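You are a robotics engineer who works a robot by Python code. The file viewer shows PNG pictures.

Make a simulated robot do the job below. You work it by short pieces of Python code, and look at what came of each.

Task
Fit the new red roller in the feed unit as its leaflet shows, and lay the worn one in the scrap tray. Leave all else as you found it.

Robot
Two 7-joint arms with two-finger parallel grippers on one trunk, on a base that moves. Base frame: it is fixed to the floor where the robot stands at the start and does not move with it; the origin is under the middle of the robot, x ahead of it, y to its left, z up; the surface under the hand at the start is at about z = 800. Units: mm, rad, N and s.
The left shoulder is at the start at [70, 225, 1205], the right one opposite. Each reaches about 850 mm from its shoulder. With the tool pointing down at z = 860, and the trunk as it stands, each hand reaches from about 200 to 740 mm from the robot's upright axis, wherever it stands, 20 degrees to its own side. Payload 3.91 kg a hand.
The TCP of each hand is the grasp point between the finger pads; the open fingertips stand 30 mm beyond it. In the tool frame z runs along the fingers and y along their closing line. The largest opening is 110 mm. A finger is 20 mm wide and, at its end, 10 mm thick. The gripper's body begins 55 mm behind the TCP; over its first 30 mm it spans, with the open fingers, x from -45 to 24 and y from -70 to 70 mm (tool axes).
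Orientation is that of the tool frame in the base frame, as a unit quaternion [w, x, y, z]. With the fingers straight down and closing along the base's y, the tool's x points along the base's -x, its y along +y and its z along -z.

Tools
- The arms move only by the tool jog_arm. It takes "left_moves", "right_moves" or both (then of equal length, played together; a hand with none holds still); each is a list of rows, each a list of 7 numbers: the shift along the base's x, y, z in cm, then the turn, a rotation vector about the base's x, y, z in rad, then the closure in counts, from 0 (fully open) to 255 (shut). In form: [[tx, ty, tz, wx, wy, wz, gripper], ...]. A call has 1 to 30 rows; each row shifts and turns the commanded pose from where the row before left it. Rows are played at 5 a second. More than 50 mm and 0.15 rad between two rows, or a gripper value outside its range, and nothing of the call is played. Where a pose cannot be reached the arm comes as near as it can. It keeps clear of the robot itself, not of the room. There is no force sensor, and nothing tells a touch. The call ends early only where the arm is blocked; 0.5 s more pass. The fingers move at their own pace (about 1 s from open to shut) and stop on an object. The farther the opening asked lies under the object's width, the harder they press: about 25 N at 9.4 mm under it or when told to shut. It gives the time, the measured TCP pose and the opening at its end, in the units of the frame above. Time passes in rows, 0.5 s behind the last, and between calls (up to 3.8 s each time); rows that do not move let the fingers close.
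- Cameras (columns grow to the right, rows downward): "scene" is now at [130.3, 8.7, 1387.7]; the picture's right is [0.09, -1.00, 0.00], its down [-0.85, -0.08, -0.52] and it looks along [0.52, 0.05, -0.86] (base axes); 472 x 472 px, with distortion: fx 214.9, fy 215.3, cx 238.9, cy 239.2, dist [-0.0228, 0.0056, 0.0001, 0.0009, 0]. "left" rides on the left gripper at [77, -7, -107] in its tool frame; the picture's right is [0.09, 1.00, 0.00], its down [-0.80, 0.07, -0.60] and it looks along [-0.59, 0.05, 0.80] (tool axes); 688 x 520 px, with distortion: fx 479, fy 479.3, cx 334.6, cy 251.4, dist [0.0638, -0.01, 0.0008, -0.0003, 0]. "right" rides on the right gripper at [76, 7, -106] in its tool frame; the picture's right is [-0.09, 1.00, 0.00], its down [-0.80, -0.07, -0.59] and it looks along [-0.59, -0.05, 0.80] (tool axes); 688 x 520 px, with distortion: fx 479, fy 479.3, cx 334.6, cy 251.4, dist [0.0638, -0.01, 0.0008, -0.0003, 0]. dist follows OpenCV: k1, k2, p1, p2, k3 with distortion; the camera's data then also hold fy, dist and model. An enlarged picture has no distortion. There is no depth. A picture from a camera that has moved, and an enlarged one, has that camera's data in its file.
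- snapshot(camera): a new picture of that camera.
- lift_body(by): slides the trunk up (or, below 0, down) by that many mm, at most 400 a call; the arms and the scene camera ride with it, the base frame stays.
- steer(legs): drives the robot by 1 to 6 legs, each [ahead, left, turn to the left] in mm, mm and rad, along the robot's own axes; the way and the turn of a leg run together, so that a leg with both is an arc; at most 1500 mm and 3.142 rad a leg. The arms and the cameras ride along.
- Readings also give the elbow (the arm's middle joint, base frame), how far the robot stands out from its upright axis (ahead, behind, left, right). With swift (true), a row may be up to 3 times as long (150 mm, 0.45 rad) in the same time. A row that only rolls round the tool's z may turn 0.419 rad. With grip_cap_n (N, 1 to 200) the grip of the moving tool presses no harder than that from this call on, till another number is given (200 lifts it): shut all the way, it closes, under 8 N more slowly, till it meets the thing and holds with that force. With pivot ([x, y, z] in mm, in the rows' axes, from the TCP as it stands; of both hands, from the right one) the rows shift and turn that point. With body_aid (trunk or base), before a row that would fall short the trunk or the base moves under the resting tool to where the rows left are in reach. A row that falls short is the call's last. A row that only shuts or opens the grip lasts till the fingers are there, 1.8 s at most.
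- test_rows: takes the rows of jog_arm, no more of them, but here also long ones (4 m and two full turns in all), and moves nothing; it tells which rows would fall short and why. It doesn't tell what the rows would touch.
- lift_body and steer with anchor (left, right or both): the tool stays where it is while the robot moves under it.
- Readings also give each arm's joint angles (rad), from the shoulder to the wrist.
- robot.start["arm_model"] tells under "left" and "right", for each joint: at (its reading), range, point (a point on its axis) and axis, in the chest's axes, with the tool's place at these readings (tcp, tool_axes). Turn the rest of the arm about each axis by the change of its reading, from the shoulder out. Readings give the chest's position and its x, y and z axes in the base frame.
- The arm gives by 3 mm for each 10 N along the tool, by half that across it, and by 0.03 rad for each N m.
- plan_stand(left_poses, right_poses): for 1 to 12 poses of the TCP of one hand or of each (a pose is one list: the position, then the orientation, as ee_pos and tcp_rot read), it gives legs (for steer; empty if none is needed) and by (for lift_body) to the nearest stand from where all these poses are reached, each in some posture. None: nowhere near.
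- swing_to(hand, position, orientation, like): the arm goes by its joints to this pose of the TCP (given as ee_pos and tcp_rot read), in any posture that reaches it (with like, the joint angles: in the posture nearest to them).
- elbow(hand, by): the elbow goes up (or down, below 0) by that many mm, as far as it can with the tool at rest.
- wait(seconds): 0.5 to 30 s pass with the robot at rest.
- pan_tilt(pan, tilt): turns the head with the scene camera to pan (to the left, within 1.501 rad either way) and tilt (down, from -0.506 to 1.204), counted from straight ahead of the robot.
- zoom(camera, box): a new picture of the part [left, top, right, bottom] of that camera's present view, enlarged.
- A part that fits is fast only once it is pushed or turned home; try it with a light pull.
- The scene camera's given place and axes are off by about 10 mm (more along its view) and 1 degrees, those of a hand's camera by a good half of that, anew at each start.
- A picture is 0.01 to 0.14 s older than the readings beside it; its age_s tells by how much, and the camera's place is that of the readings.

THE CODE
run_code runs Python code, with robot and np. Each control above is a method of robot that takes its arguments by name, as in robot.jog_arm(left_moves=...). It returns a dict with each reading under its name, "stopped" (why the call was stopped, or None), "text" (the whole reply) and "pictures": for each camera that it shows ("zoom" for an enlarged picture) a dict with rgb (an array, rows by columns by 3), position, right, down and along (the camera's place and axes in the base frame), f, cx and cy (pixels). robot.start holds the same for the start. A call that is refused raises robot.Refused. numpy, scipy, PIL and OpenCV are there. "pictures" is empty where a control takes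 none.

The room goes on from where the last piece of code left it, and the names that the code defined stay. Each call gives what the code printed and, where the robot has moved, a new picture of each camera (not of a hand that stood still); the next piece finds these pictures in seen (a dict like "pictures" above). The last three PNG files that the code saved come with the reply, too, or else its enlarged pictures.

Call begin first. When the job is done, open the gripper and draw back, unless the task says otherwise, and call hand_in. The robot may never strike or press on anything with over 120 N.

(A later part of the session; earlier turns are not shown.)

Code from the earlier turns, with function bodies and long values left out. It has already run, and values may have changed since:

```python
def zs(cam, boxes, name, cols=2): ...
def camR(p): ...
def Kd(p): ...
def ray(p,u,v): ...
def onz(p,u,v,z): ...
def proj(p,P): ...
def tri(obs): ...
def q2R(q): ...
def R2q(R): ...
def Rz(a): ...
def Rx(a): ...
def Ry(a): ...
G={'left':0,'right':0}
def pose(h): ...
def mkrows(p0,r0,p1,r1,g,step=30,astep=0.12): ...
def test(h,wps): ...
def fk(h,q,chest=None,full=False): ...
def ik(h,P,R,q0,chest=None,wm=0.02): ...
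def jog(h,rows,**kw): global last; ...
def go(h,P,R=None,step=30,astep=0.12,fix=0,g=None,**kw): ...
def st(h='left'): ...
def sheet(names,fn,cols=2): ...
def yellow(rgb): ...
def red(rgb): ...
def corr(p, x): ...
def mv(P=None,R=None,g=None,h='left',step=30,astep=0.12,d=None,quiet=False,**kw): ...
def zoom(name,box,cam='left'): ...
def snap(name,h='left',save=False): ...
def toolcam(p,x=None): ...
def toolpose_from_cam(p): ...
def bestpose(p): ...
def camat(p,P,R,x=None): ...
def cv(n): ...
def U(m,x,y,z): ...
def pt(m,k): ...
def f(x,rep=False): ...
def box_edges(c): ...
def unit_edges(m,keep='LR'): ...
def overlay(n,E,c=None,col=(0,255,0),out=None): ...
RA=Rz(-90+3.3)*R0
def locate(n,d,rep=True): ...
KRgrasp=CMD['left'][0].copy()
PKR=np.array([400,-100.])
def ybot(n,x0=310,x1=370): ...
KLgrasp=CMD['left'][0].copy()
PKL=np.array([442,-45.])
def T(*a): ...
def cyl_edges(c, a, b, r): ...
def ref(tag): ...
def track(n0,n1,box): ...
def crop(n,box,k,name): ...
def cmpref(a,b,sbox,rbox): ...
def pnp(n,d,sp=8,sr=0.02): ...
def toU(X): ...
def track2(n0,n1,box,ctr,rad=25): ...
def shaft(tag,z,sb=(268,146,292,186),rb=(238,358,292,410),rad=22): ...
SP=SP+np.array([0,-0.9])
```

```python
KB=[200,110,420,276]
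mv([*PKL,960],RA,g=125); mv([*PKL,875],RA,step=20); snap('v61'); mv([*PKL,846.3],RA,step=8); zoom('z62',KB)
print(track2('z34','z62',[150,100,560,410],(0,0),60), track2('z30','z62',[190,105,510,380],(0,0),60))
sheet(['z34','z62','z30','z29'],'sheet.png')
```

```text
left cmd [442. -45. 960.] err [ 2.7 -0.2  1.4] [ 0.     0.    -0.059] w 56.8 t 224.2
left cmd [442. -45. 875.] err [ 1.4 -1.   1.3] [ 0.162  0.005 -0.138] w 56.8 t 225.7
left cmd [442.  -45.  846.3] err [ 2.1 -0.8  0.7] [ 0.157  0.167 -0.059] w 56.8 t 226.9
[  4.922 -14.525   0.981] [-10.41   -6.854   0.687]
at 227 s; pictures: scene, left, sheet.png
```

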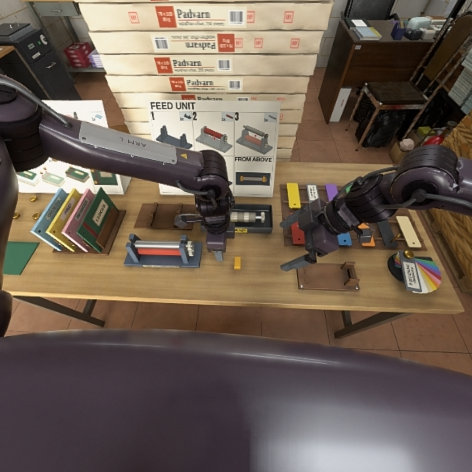

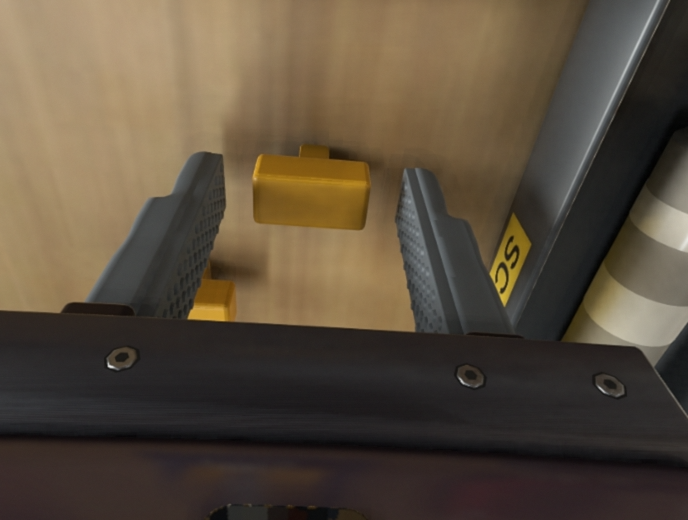

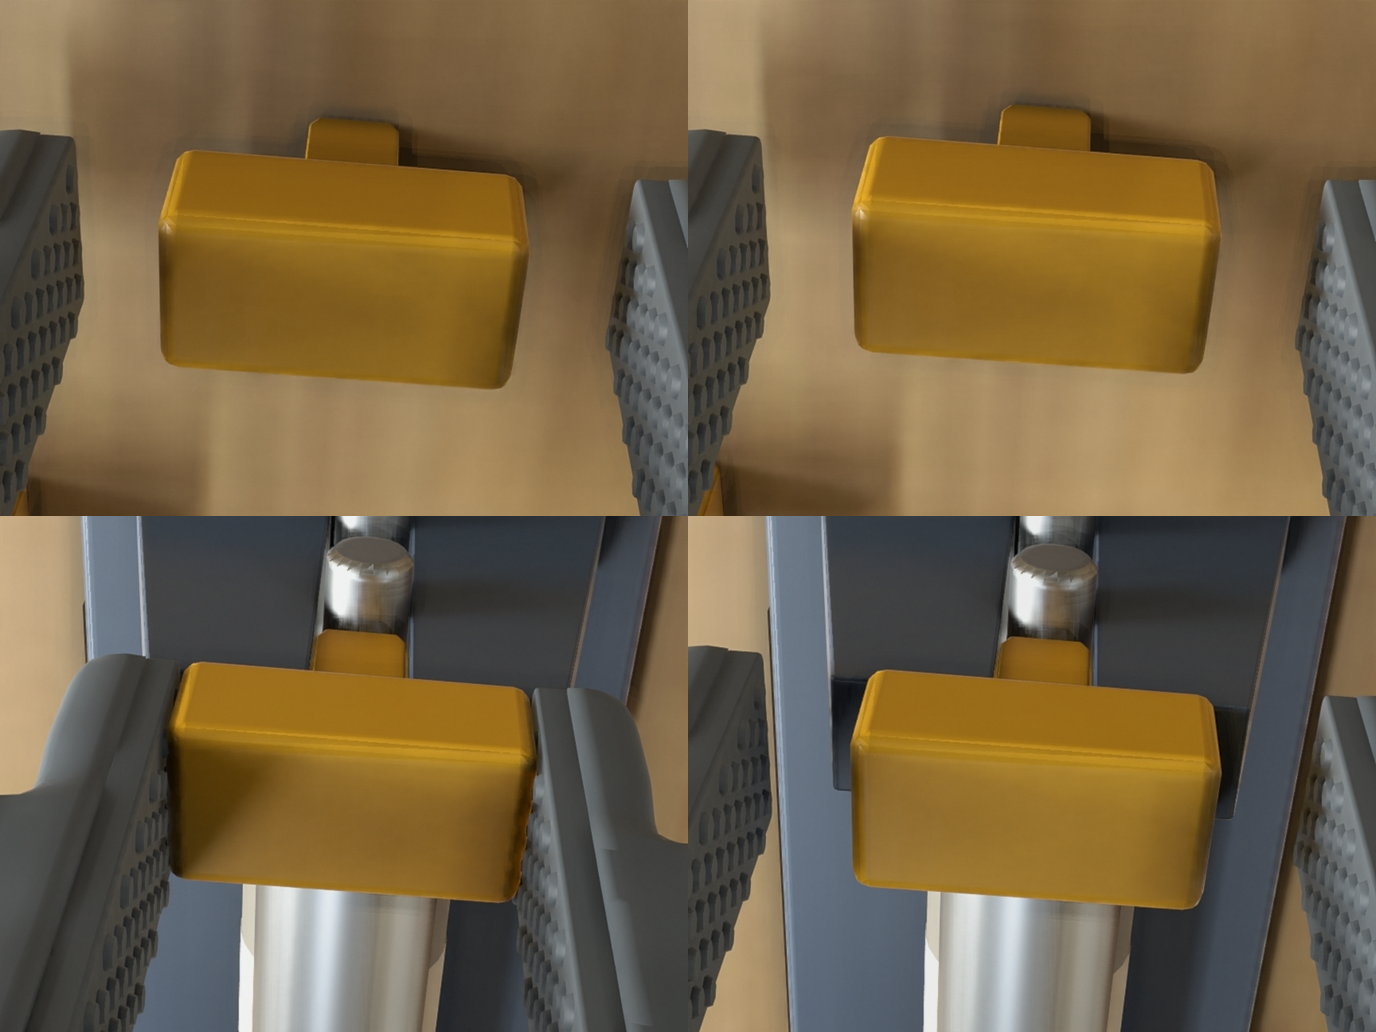

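```python
mv(d=[-0.3,0.8,-0.3]); zoom('z63',KB)
mv(g=255); zoom('z64',KB)
print(track2('z30','z64',[200,140,500,370],(0,0),40))
mv(d=[0,0,15],step=5); mv([*PKL,960],RA,step=20)
mv([*KLgrasp[:2],960],RA); mv([*KLgrasp[:2],937],RA,step=8); zoom('z65',KB)
sheet(['z30','z64','z32','z65'],'sheet.png')
```

```text
left cmd [441.7 -44.2 846. ] err [ 2.2 -1.4  1. ] [ 0.162  0.005 -0.059] w 56.8 t 227.1
left cmd [441.7 -44.2 846. ] err [ 1.  -0.9  0.5] [ 0.236  0.25  -0.059] w 34.9 t 228.1
[0.28  2.952 0.9  ]
left cmd [441.7 -44.2 861. ] err [ 2.3 -0.6  0.8] [ 0.236  0.25  -0.059] w 34.9 t 229.2
left cmd [442. -45. 960.] err [ 2.6 -1.8  1.3] [ 0.236  0.25  -0.059] w 34.9 t 230.7
left cmd [416.125 204.641 960.   ] err [-1.325 -0.341  0.4  ] [ 0.241  0.088 -0.138] w 34.9 t 233.5
left cmd [416.125 204.641 937.   ] err [0.375 0.059 1.6  ] [ 0.162  0.005 -0.138] w 34.9 t 234.5
at 234 s; pictures: scene, left, sheet.png
```

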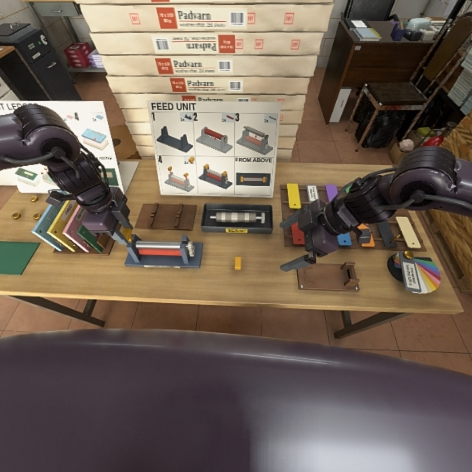

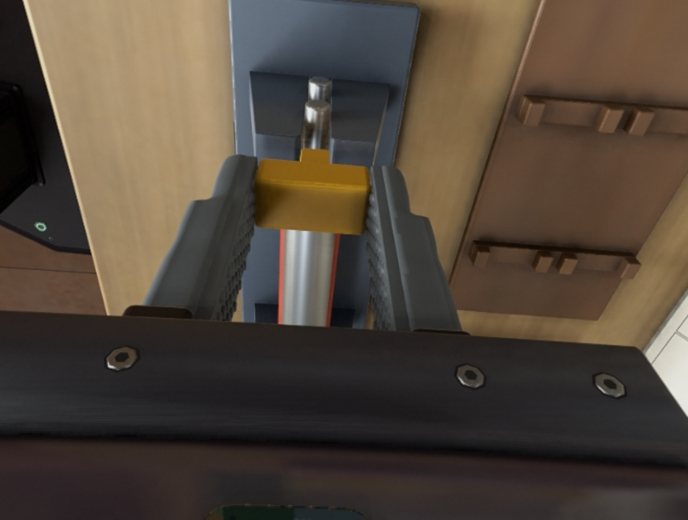

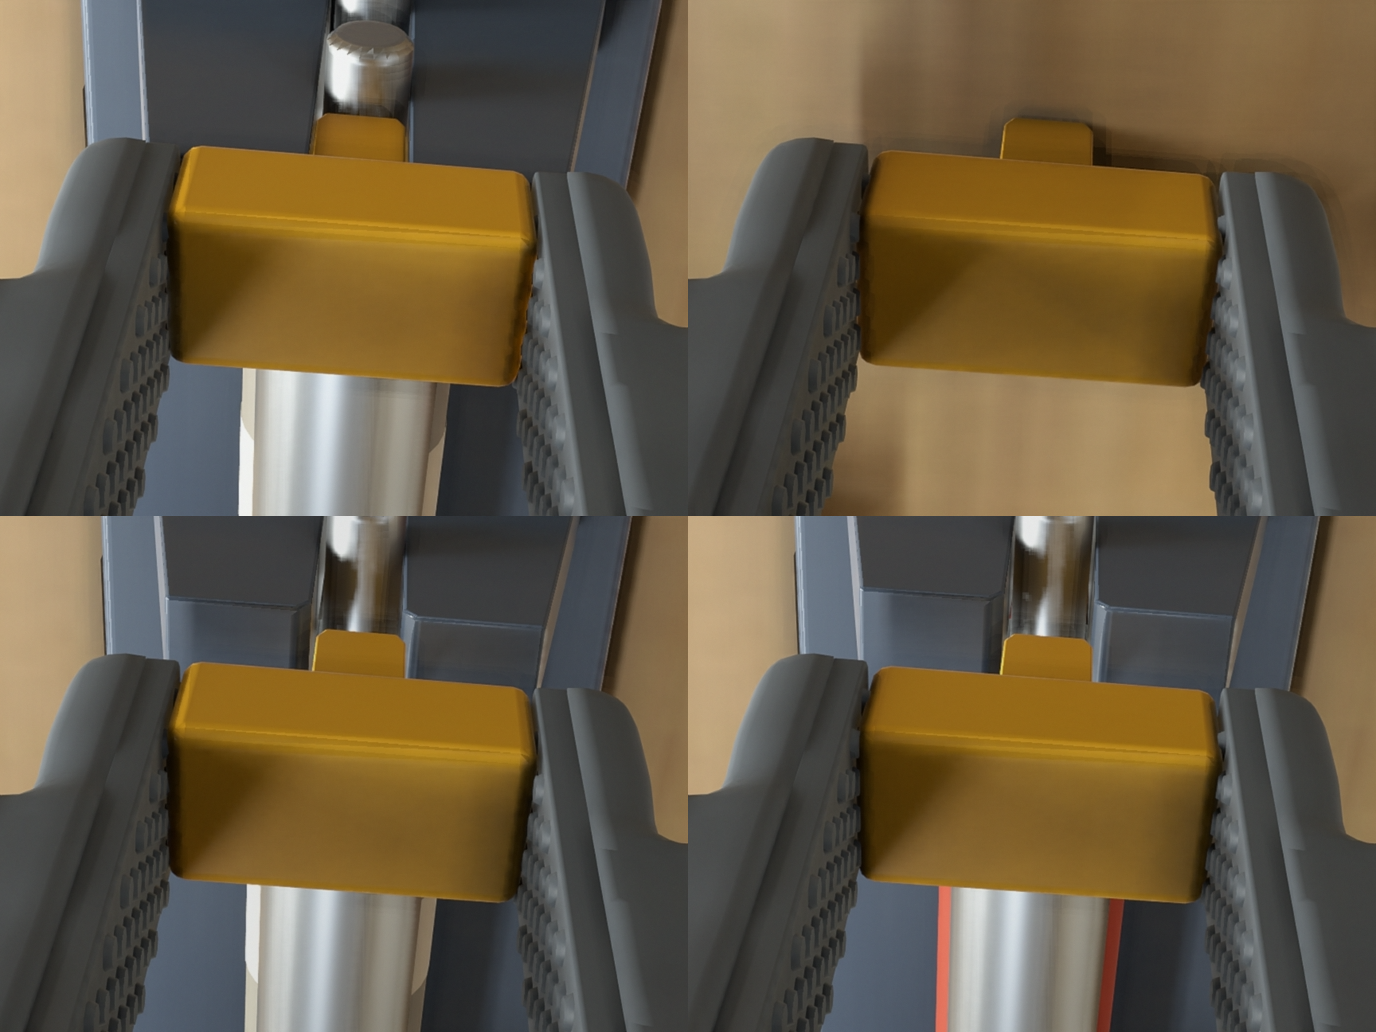

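```python
KP=KLgrasp[:2]+np.array([0.3,0.2])
mv([*KP,935],RA); zoom('z66',KB); print(track2('z32','z66',[150,40,300,130],(0,0),30),track2('z32','z66',[405,60,560,140],(0,0),30))
mv([*KP,928],RA,step=2); zoom('z67',KB); print(track2('z65','z67',[200,160,500,370],(0,0),30))
mv([*KP,921],RA,step=2); zoom('z68',KB); print(track2('z65','z68',[200,160,500,370],(0,0),30))
sheet(['z66','z67','z31','z68'],'sheet.png')
```

```text
left cmd [416.425 204.841 935.   ] err [ 0.475 -1.441  0.9  ] [ 0.162  0.005 -0.138] w 34.9 t 234.9
[ 2.683 -7.383  0.99 ] [ 3.253 -7.929  0.981]
left cmd [416.425 204.841 928.   ] err [0.575 0.459 0.9  ] [ 0.162  0.005 -0.138] w 34.9 t 236.0
[-5.796  0.033  0.954]
left cmd [416.425 204.841 921.   ] err [-0.125 -1.941  0.9  ] [ 0.231  0.412 -0.221] w 34.9 t 237.0
[-3.813  0.068  0.964]
at 237 s; pictures: scene, left, sheet.png
```

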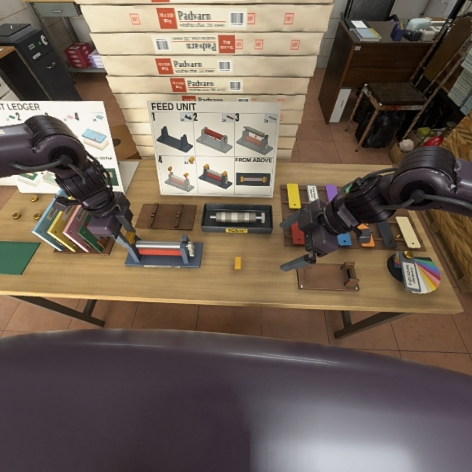

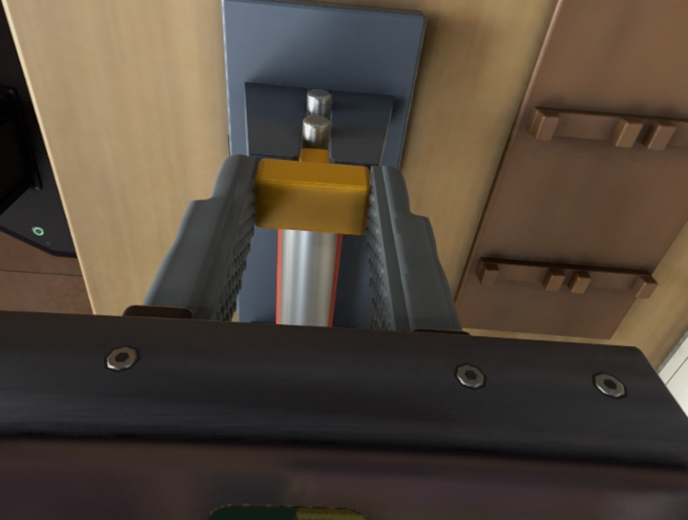

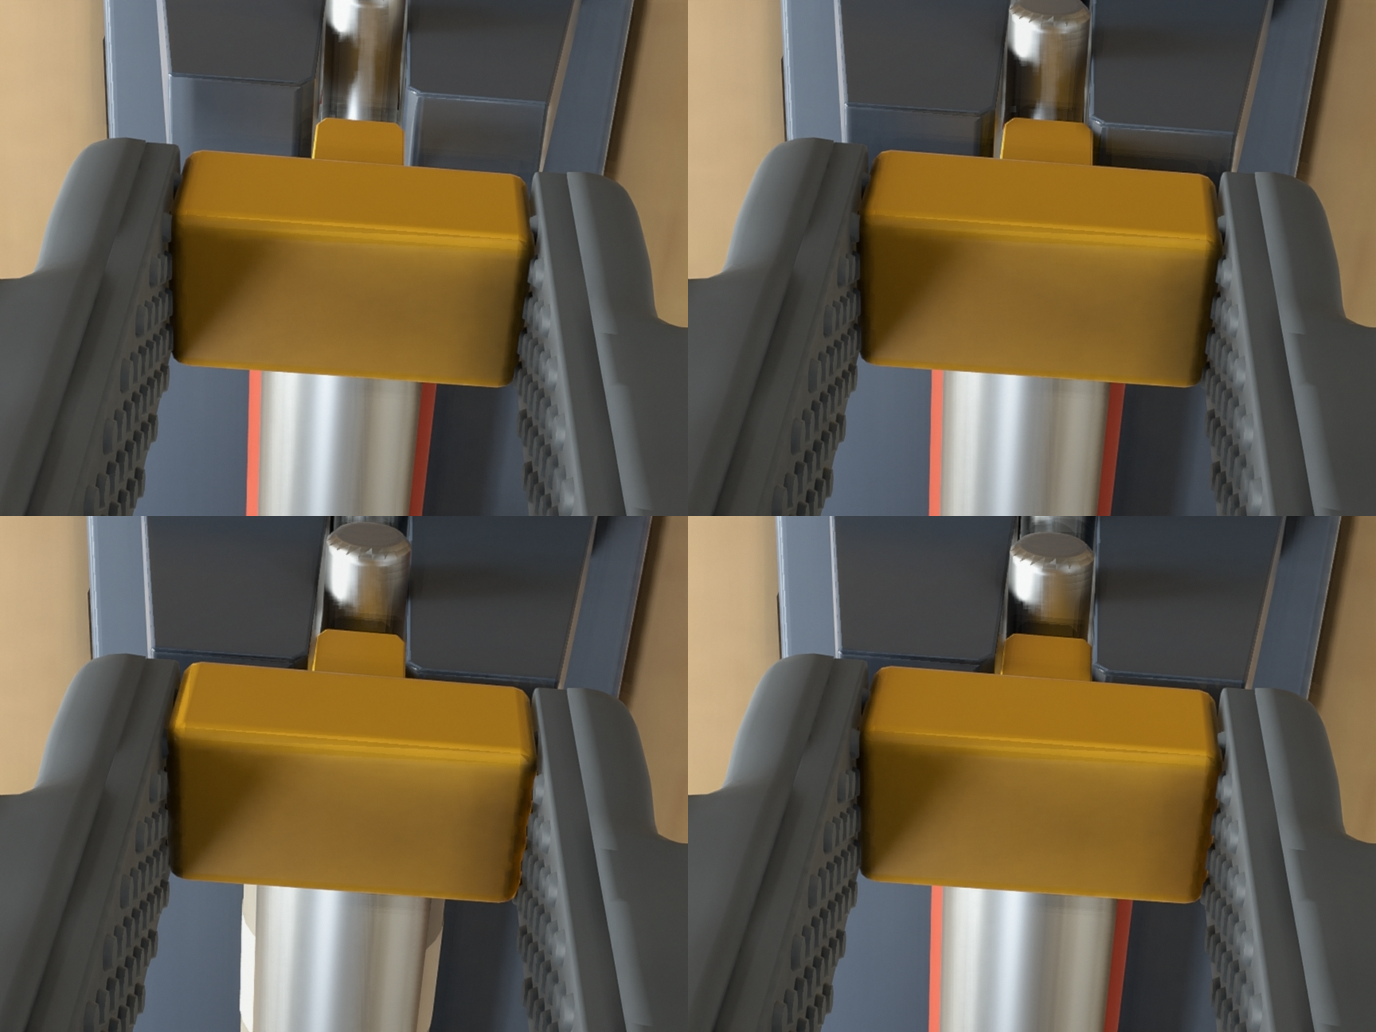

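```python
mv([*KP,915],RA,step=2); zoom('z69',KB); print(track2('z30','z69',[80,0,160,130],(0,0),30),track2('z30','z69',[560,0,680,130],(0,0),30))
mv([*KP,913.5],RA); zoom('z70',KB); print(track2('z69','z70',[310,20,430,110],(0,0),30))
mv([*KP,912],RA); zoom('z71',KB); print(track2('z70','z71',[310,20,430,110],(0,0),30)); zoom('s71',[112,220,157,265],'scene')
sheet(['z30','z69','z71','s71'],'sheet.png')
```

```text
left cmd [416.425 204.841 915.   ] err [-0.125  0.259  2.3  ] [ 0.236  0.25  -0.059] w 34.9 t 237.9
[0.962 4.352 0.993] [-3.01   2.931  0.988]
left cmd [416.425 204.841 913.5  ] err [-0.125  0.259  3.8  ] [ 0.319  0.171 -0.059] w 34.9 t 238.2
[0.21  0.039 0.994]
left cmd [416.425 204.841 912.   ] err [-0.125  0.259  5.3  ] [ 0.319  0.171 -0.059] w 34.9 t 238.6
[-0.041  0.127  0.996]
at 239 s; pictures: scene, left, sheet.png
```

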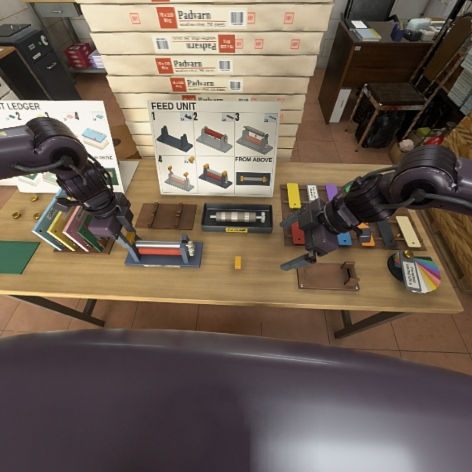

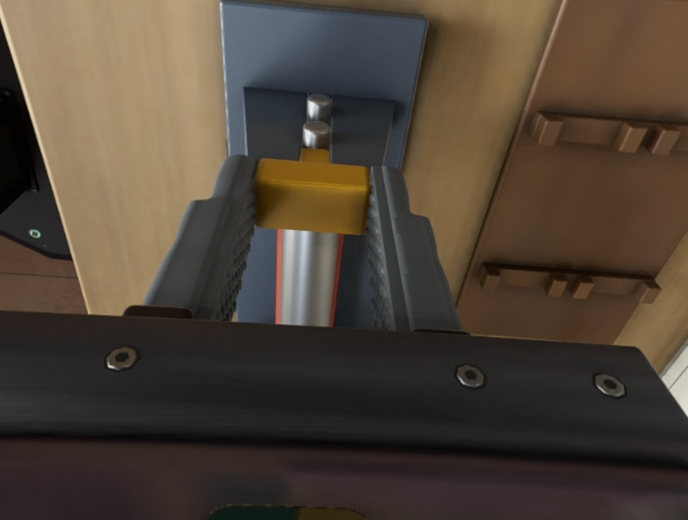

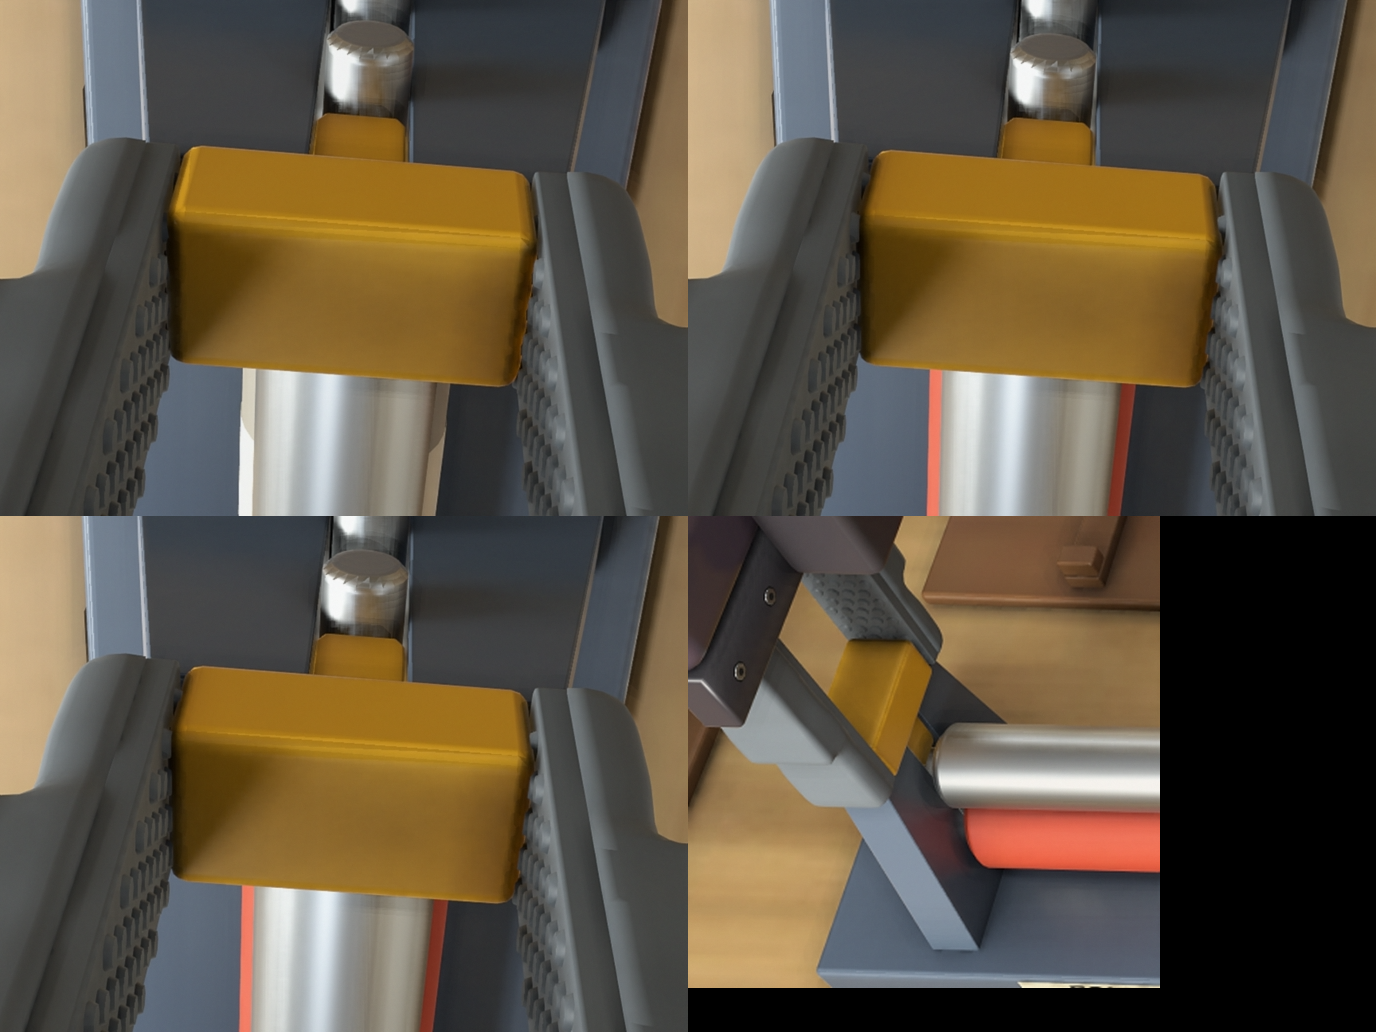

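```python
mv([*KP,916],RA)
jog('left',[[0,0,0,0,0,0,g] for g in (185,175,165,150,135,125)]); G['left']=125
last=robot.wait(seconds=0.8); zoom('z72',KB)
mv([*KP,935],RA,step=10); zoom('z73',[200,80,420,246])
sheet(['z29','z72','z28','z73'],'sheet.png')
```

```text
left cmd [416.425 204.841 916.   ] err [-0.025  0.259  1.3  ] [ 0.236  0.25  -0.059] w 34.9 t 239.1
left cmd [416.425 204.841 935.   ] err [ 0.075 -0.041  0.9  ] [ 0.157  0.167 -0.059] w 55.8 t 242.5
at 242 s; pictures: scene, left, sheet.png
```

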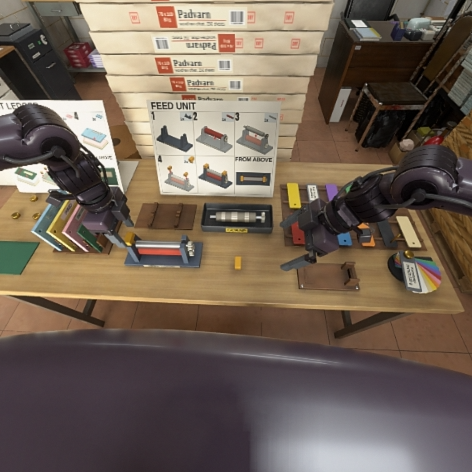

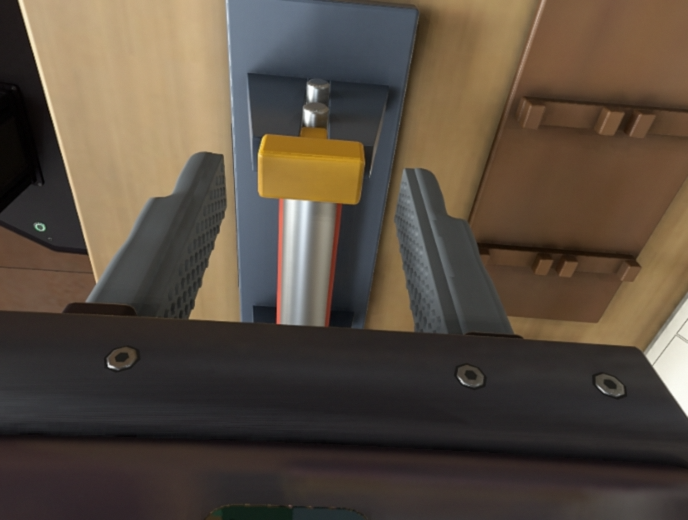

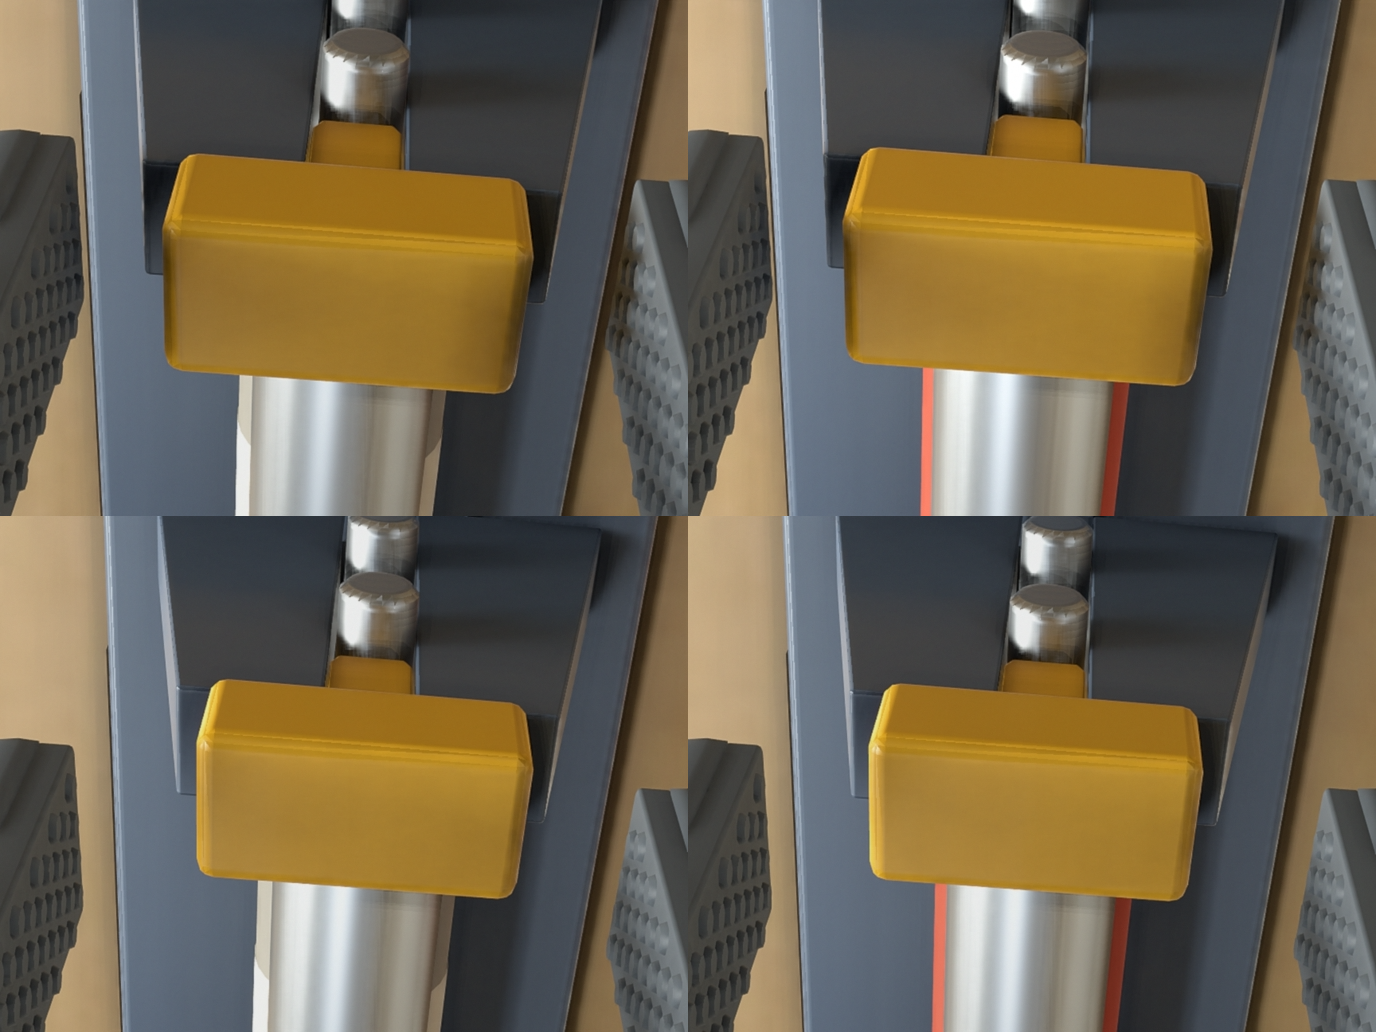

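```python
mv([*KP,960],RA); mv([*PKR,960],RA); mv([*PKR,875],RA,step=20); mv([*PKR,845.8],RA,step=8); zoom('z74',KB)
print(track2('z27','z74',[150,100,560,410],(0,0),60))
sheet(['z27','z74','z20','z19'],'sheet.png')
```

```text
left cmd [416.425 204.841 960.   ] err [ 1.675 -1.741  0.9  ] [ 0.157  0.167 -0.059] w 55.8 t 243.3
left cmd [ 400. -100.  960.] err [ 0.3 -2.5  1.4] [0.236 0.25  0.103] w 55.8 t 246.1
left cmd [ 400. -100.  875.] err [ 1.6 -1.2  0.5] [ 0.236  0.25  -0.059] w 55.8 t 248.2
left cmd [ 400.  -100.   845.8] err [-0.1 -0.8  1.4] [ 0.236  0.25  -0.059] w 55.8 t 249.3
[13.731  3.575  0.988]
at 249 s; pictures: scene, left, sheet.png
```

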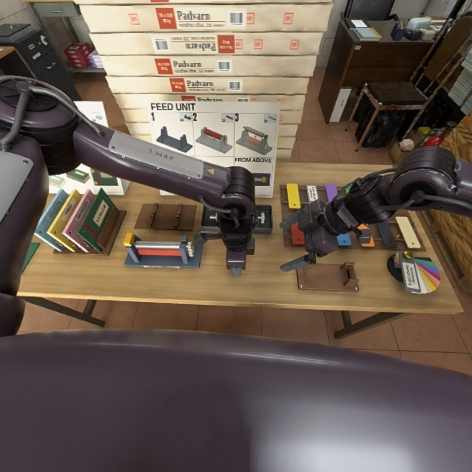

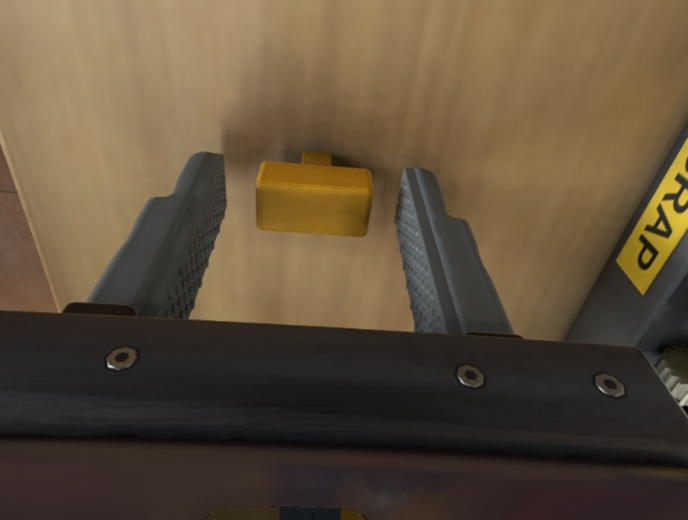

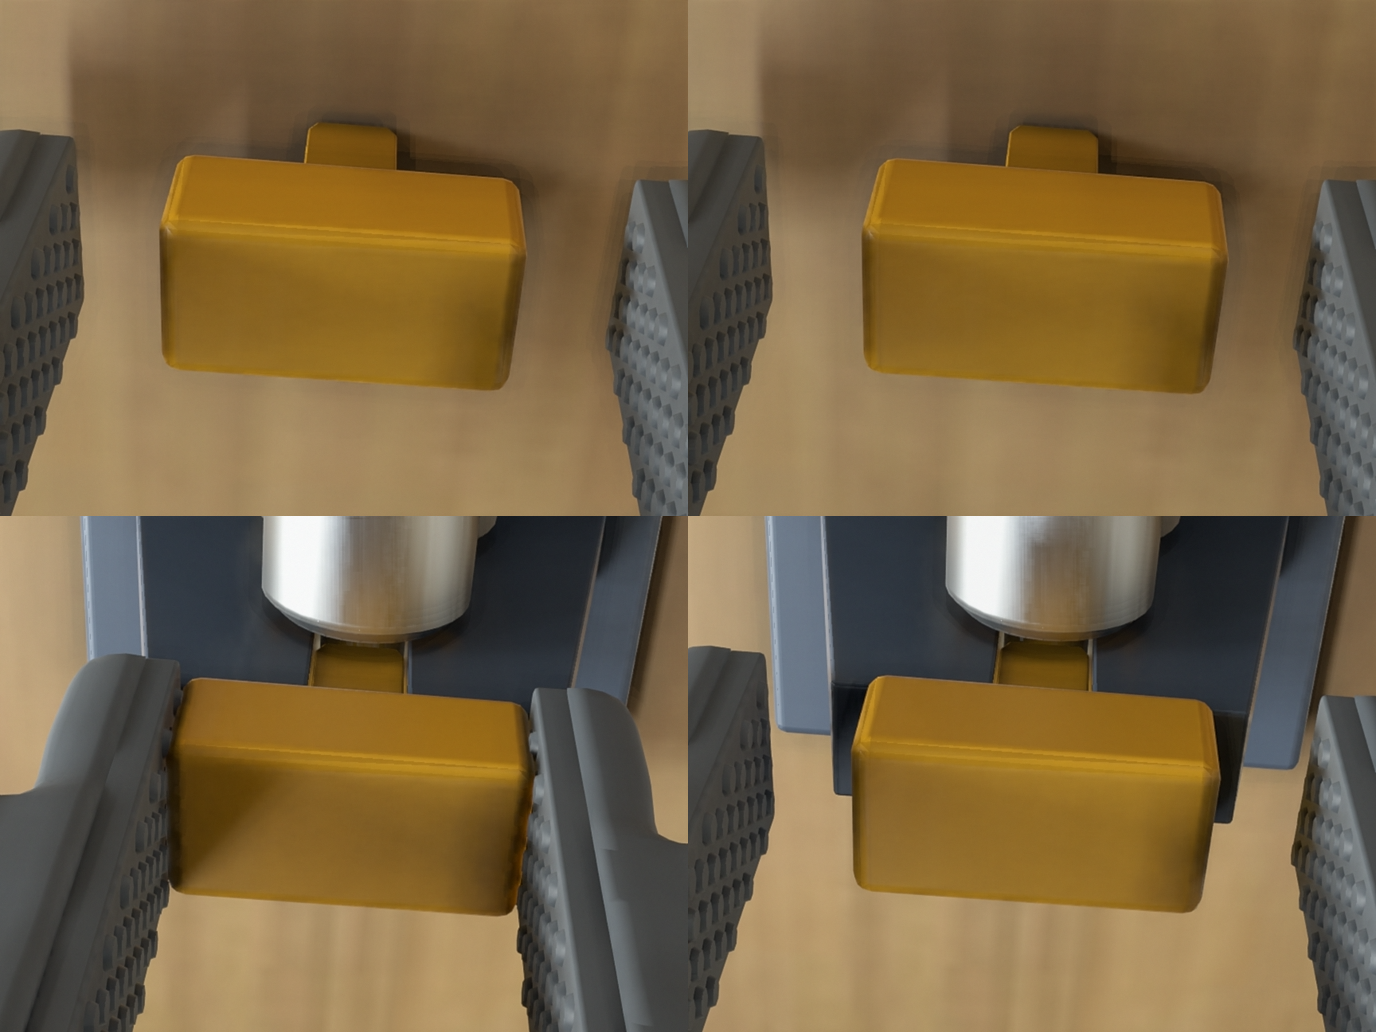

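```python
mv(d=[0.6,0.3,1.0]); zoom('z75',KB)
mv(g=255); zoom('z76',KB)
mv(d=[0,0,15],step=5); mv([*PKR,960],RA,step=20)
KQ=KRgrasp[:2].copy()
mv([*KQ,960],RA); mv([*KQ,936.5],RA,step=8); zoom('z77',KB)
sheet(['z20','z76','z23','z77'],'sheet.png')
```

```text
left cmd [400.6 -99.7 846.8] err [ 0.8 -1.3  0.3] [ 0.236  0.25  -0.059] w 55.8 t 249.8
left cmd [400.6 -99.7 846.8] err [ 0.6 -1.   0.8] [ 0.245 -0.074 -0.059] w 35.1 t 251.2
left cmd [400.6 -99.7 861.8] err [ 0.8 -1.8  0.6] [ 0.245 -0.074 -0.059] w 35.1 t 252.1
left cmd [ 400. -100.  960.] err [ 1.  -2.3 -0.6] [ 0.245 -0.074 -0.059] w 35.1 t 253.6
left cmd [423.404  55.427 960.   ] err [ 1.396 -2.127  0.1  ] [ 0.245 -0.074 -0.059] w 35.1 t 255.4
left cmd [423.404  55.427 936.5  ] err [ 2.096 -1.127  0.   ] [ 0.079  0.083 -0.059] w 35.1 t 256.4
at 256 s; pictures: scene, left, sheet.png
```

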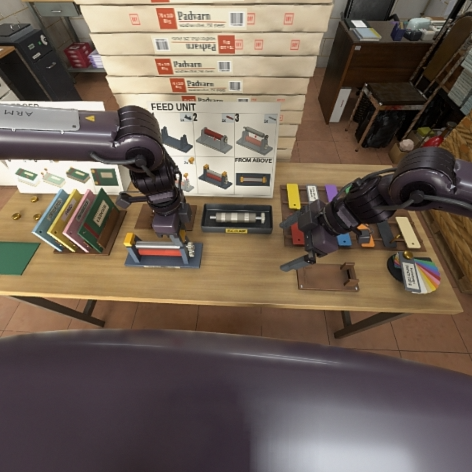

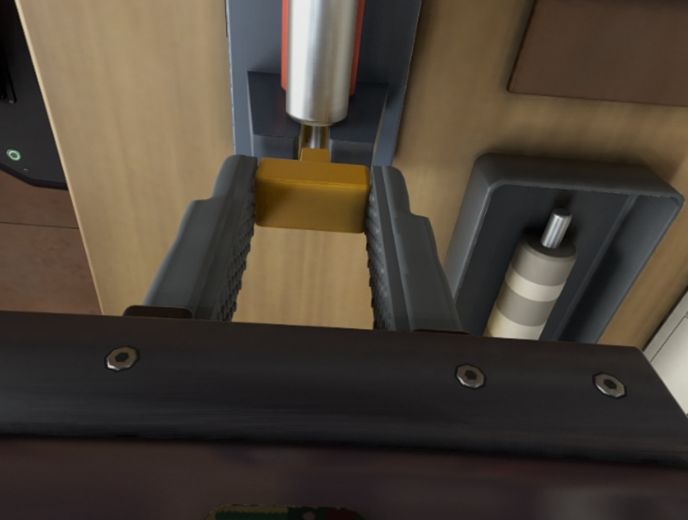

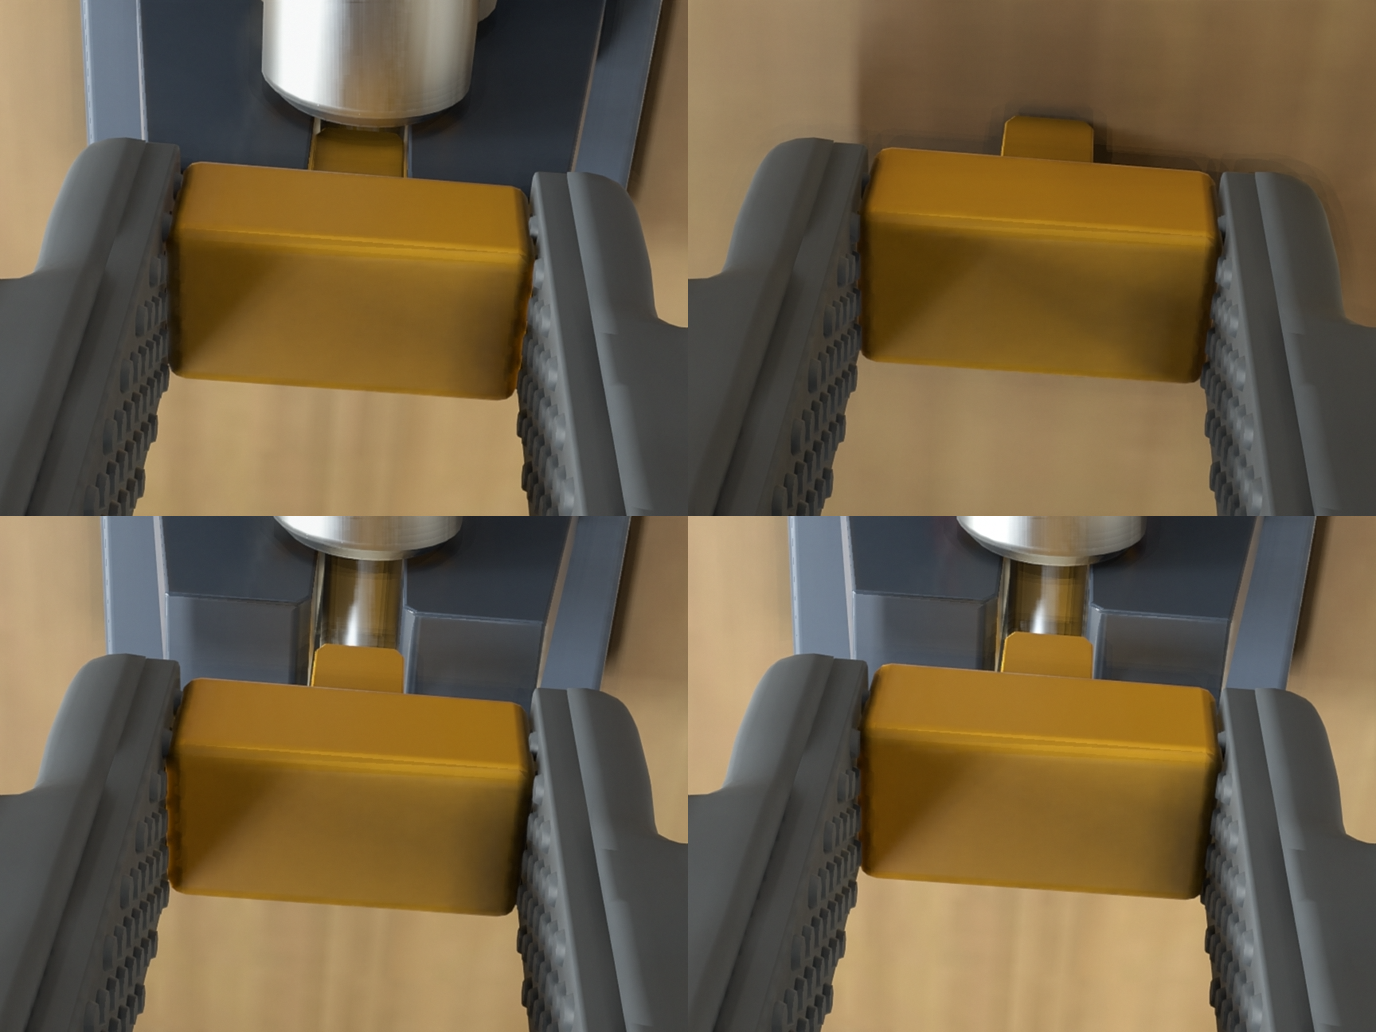

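```python
KQ=KQ+np.array([-0.3,-1.2])
mv([*KQ,936],RA); zoom('z78',KB); print(track2('z23','z78',[150,40,300,130],(0,0),30),track2('z23','z78',[405,60,560,140],(0,0),30))
mv([*KQ,928.5],RA,step=2); zoom('z79',KB); print(track2('z22','z79',[130,70,300,140],(0,0),30))
mv([*KQ,922.5],RA,step=2); zoom('z80',KB); print(track2('z21','z80',[90,40,250,140],(0,0),30))
sheet(['z22','z79','z21','z80'],'sheet.png')
```

```text
left cmd [423.104  54.227 936.   ] err [ 0.196 -0.527  0.9  ] [ 0.083 -0.079 -0.059] w 35.1 t 257.1
[ 5.129 -3.848  0.985] [ 5.71  -4.12   0.978]
left cmd [423.104  54.227 928.5  ] err [ 1.196 -1.227  0.6  ] [ 0.079  0.083 -0.059] w 35.1 t 258.3
[  4.696 -18.062   0.979]
left cmd [423.104  54.227 922.5  ] err [ 1.796 -1.727 -0.5  ] [ 0.083 -0.079 -0.059] w 35.1 t 259.1
[ -0.036 -25.646   0.99 ]
at 259 s; pictures: scene, left, sheet.png
```

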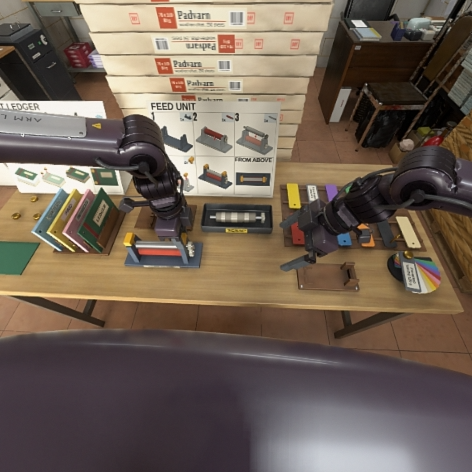

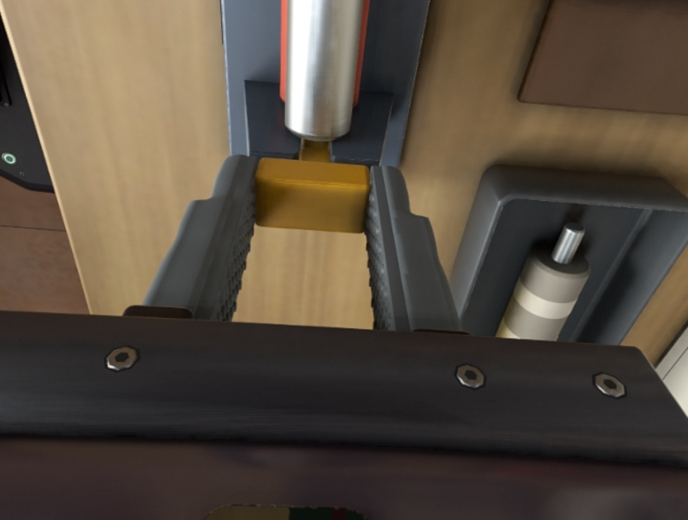

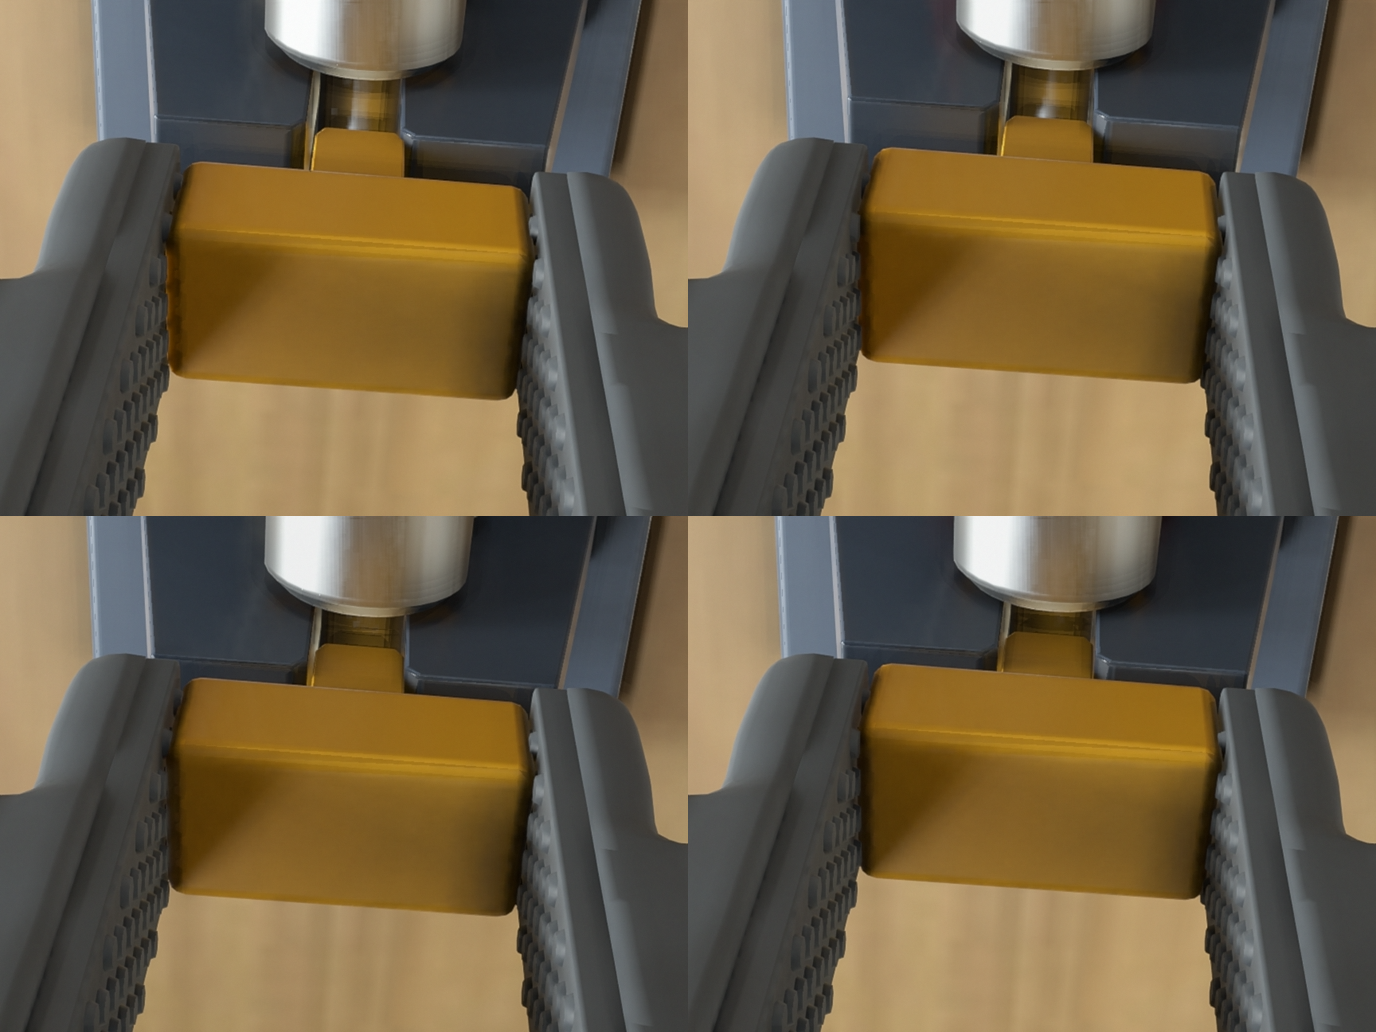

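```python
mv([*KQ,917],RA,step=2); zoom('z81',KB)
mv([*KQ,915],RA); zoom('z82',KB); print(track2('z81','z82',[250,30,490,130],(0,0),30))
mv([*KQ,912.5],RA); zoom('z83',KB); print(track2('z82','z83',[250,30,490,130],(0,0),30))
mv([*KQ,916],RA)
jog('left',[[0,0,0,0,0,0,g] for g in (185,175,165,150,135,125)]); G['left']=125
last=robot.wait(seconds=0.8); zoom('z84',KB)
mv([*KQ,935],RA,step=10); zoom('z85',[200,80,420,246])
sheet(['z20','z83','z19','z84','z18','z85'],'sheet.png')
```

```text
left cmd [423.104  54.227 917.   ] err [ 1.296 -1.227  1.9  ] [ 0.083 -0.079 -0.059] w 35.1 t 260.0
left cmd [423.104  54.227 915.   ] err [ 0.496 -0.127  1.5  ] [ 0.319  0.171 -0.059] w 35.1 t 260.7
[ 1.039 13.805  0.991]
left cmd [423.104  54.227 912.5  ] err [0.396 0.173 4.   ] [ 0.319  0.171 -0.059] w 35.1 t 261.1
[0.225 3.975 0.997]
left cmd [423.104  54.227 916.   ] err [0.496 0.173 0.5  ] [ 0.319  0.171 -0.059] w 35.1 t 261.6
left cmd [423.104  54.227 935.   ] err [ 0.496 -0.127  1.6  ] [-0.157 -0.167 -0.059] w 56.2 t 265.5
at 266 s; pictures: scene, left, sheet.png
```

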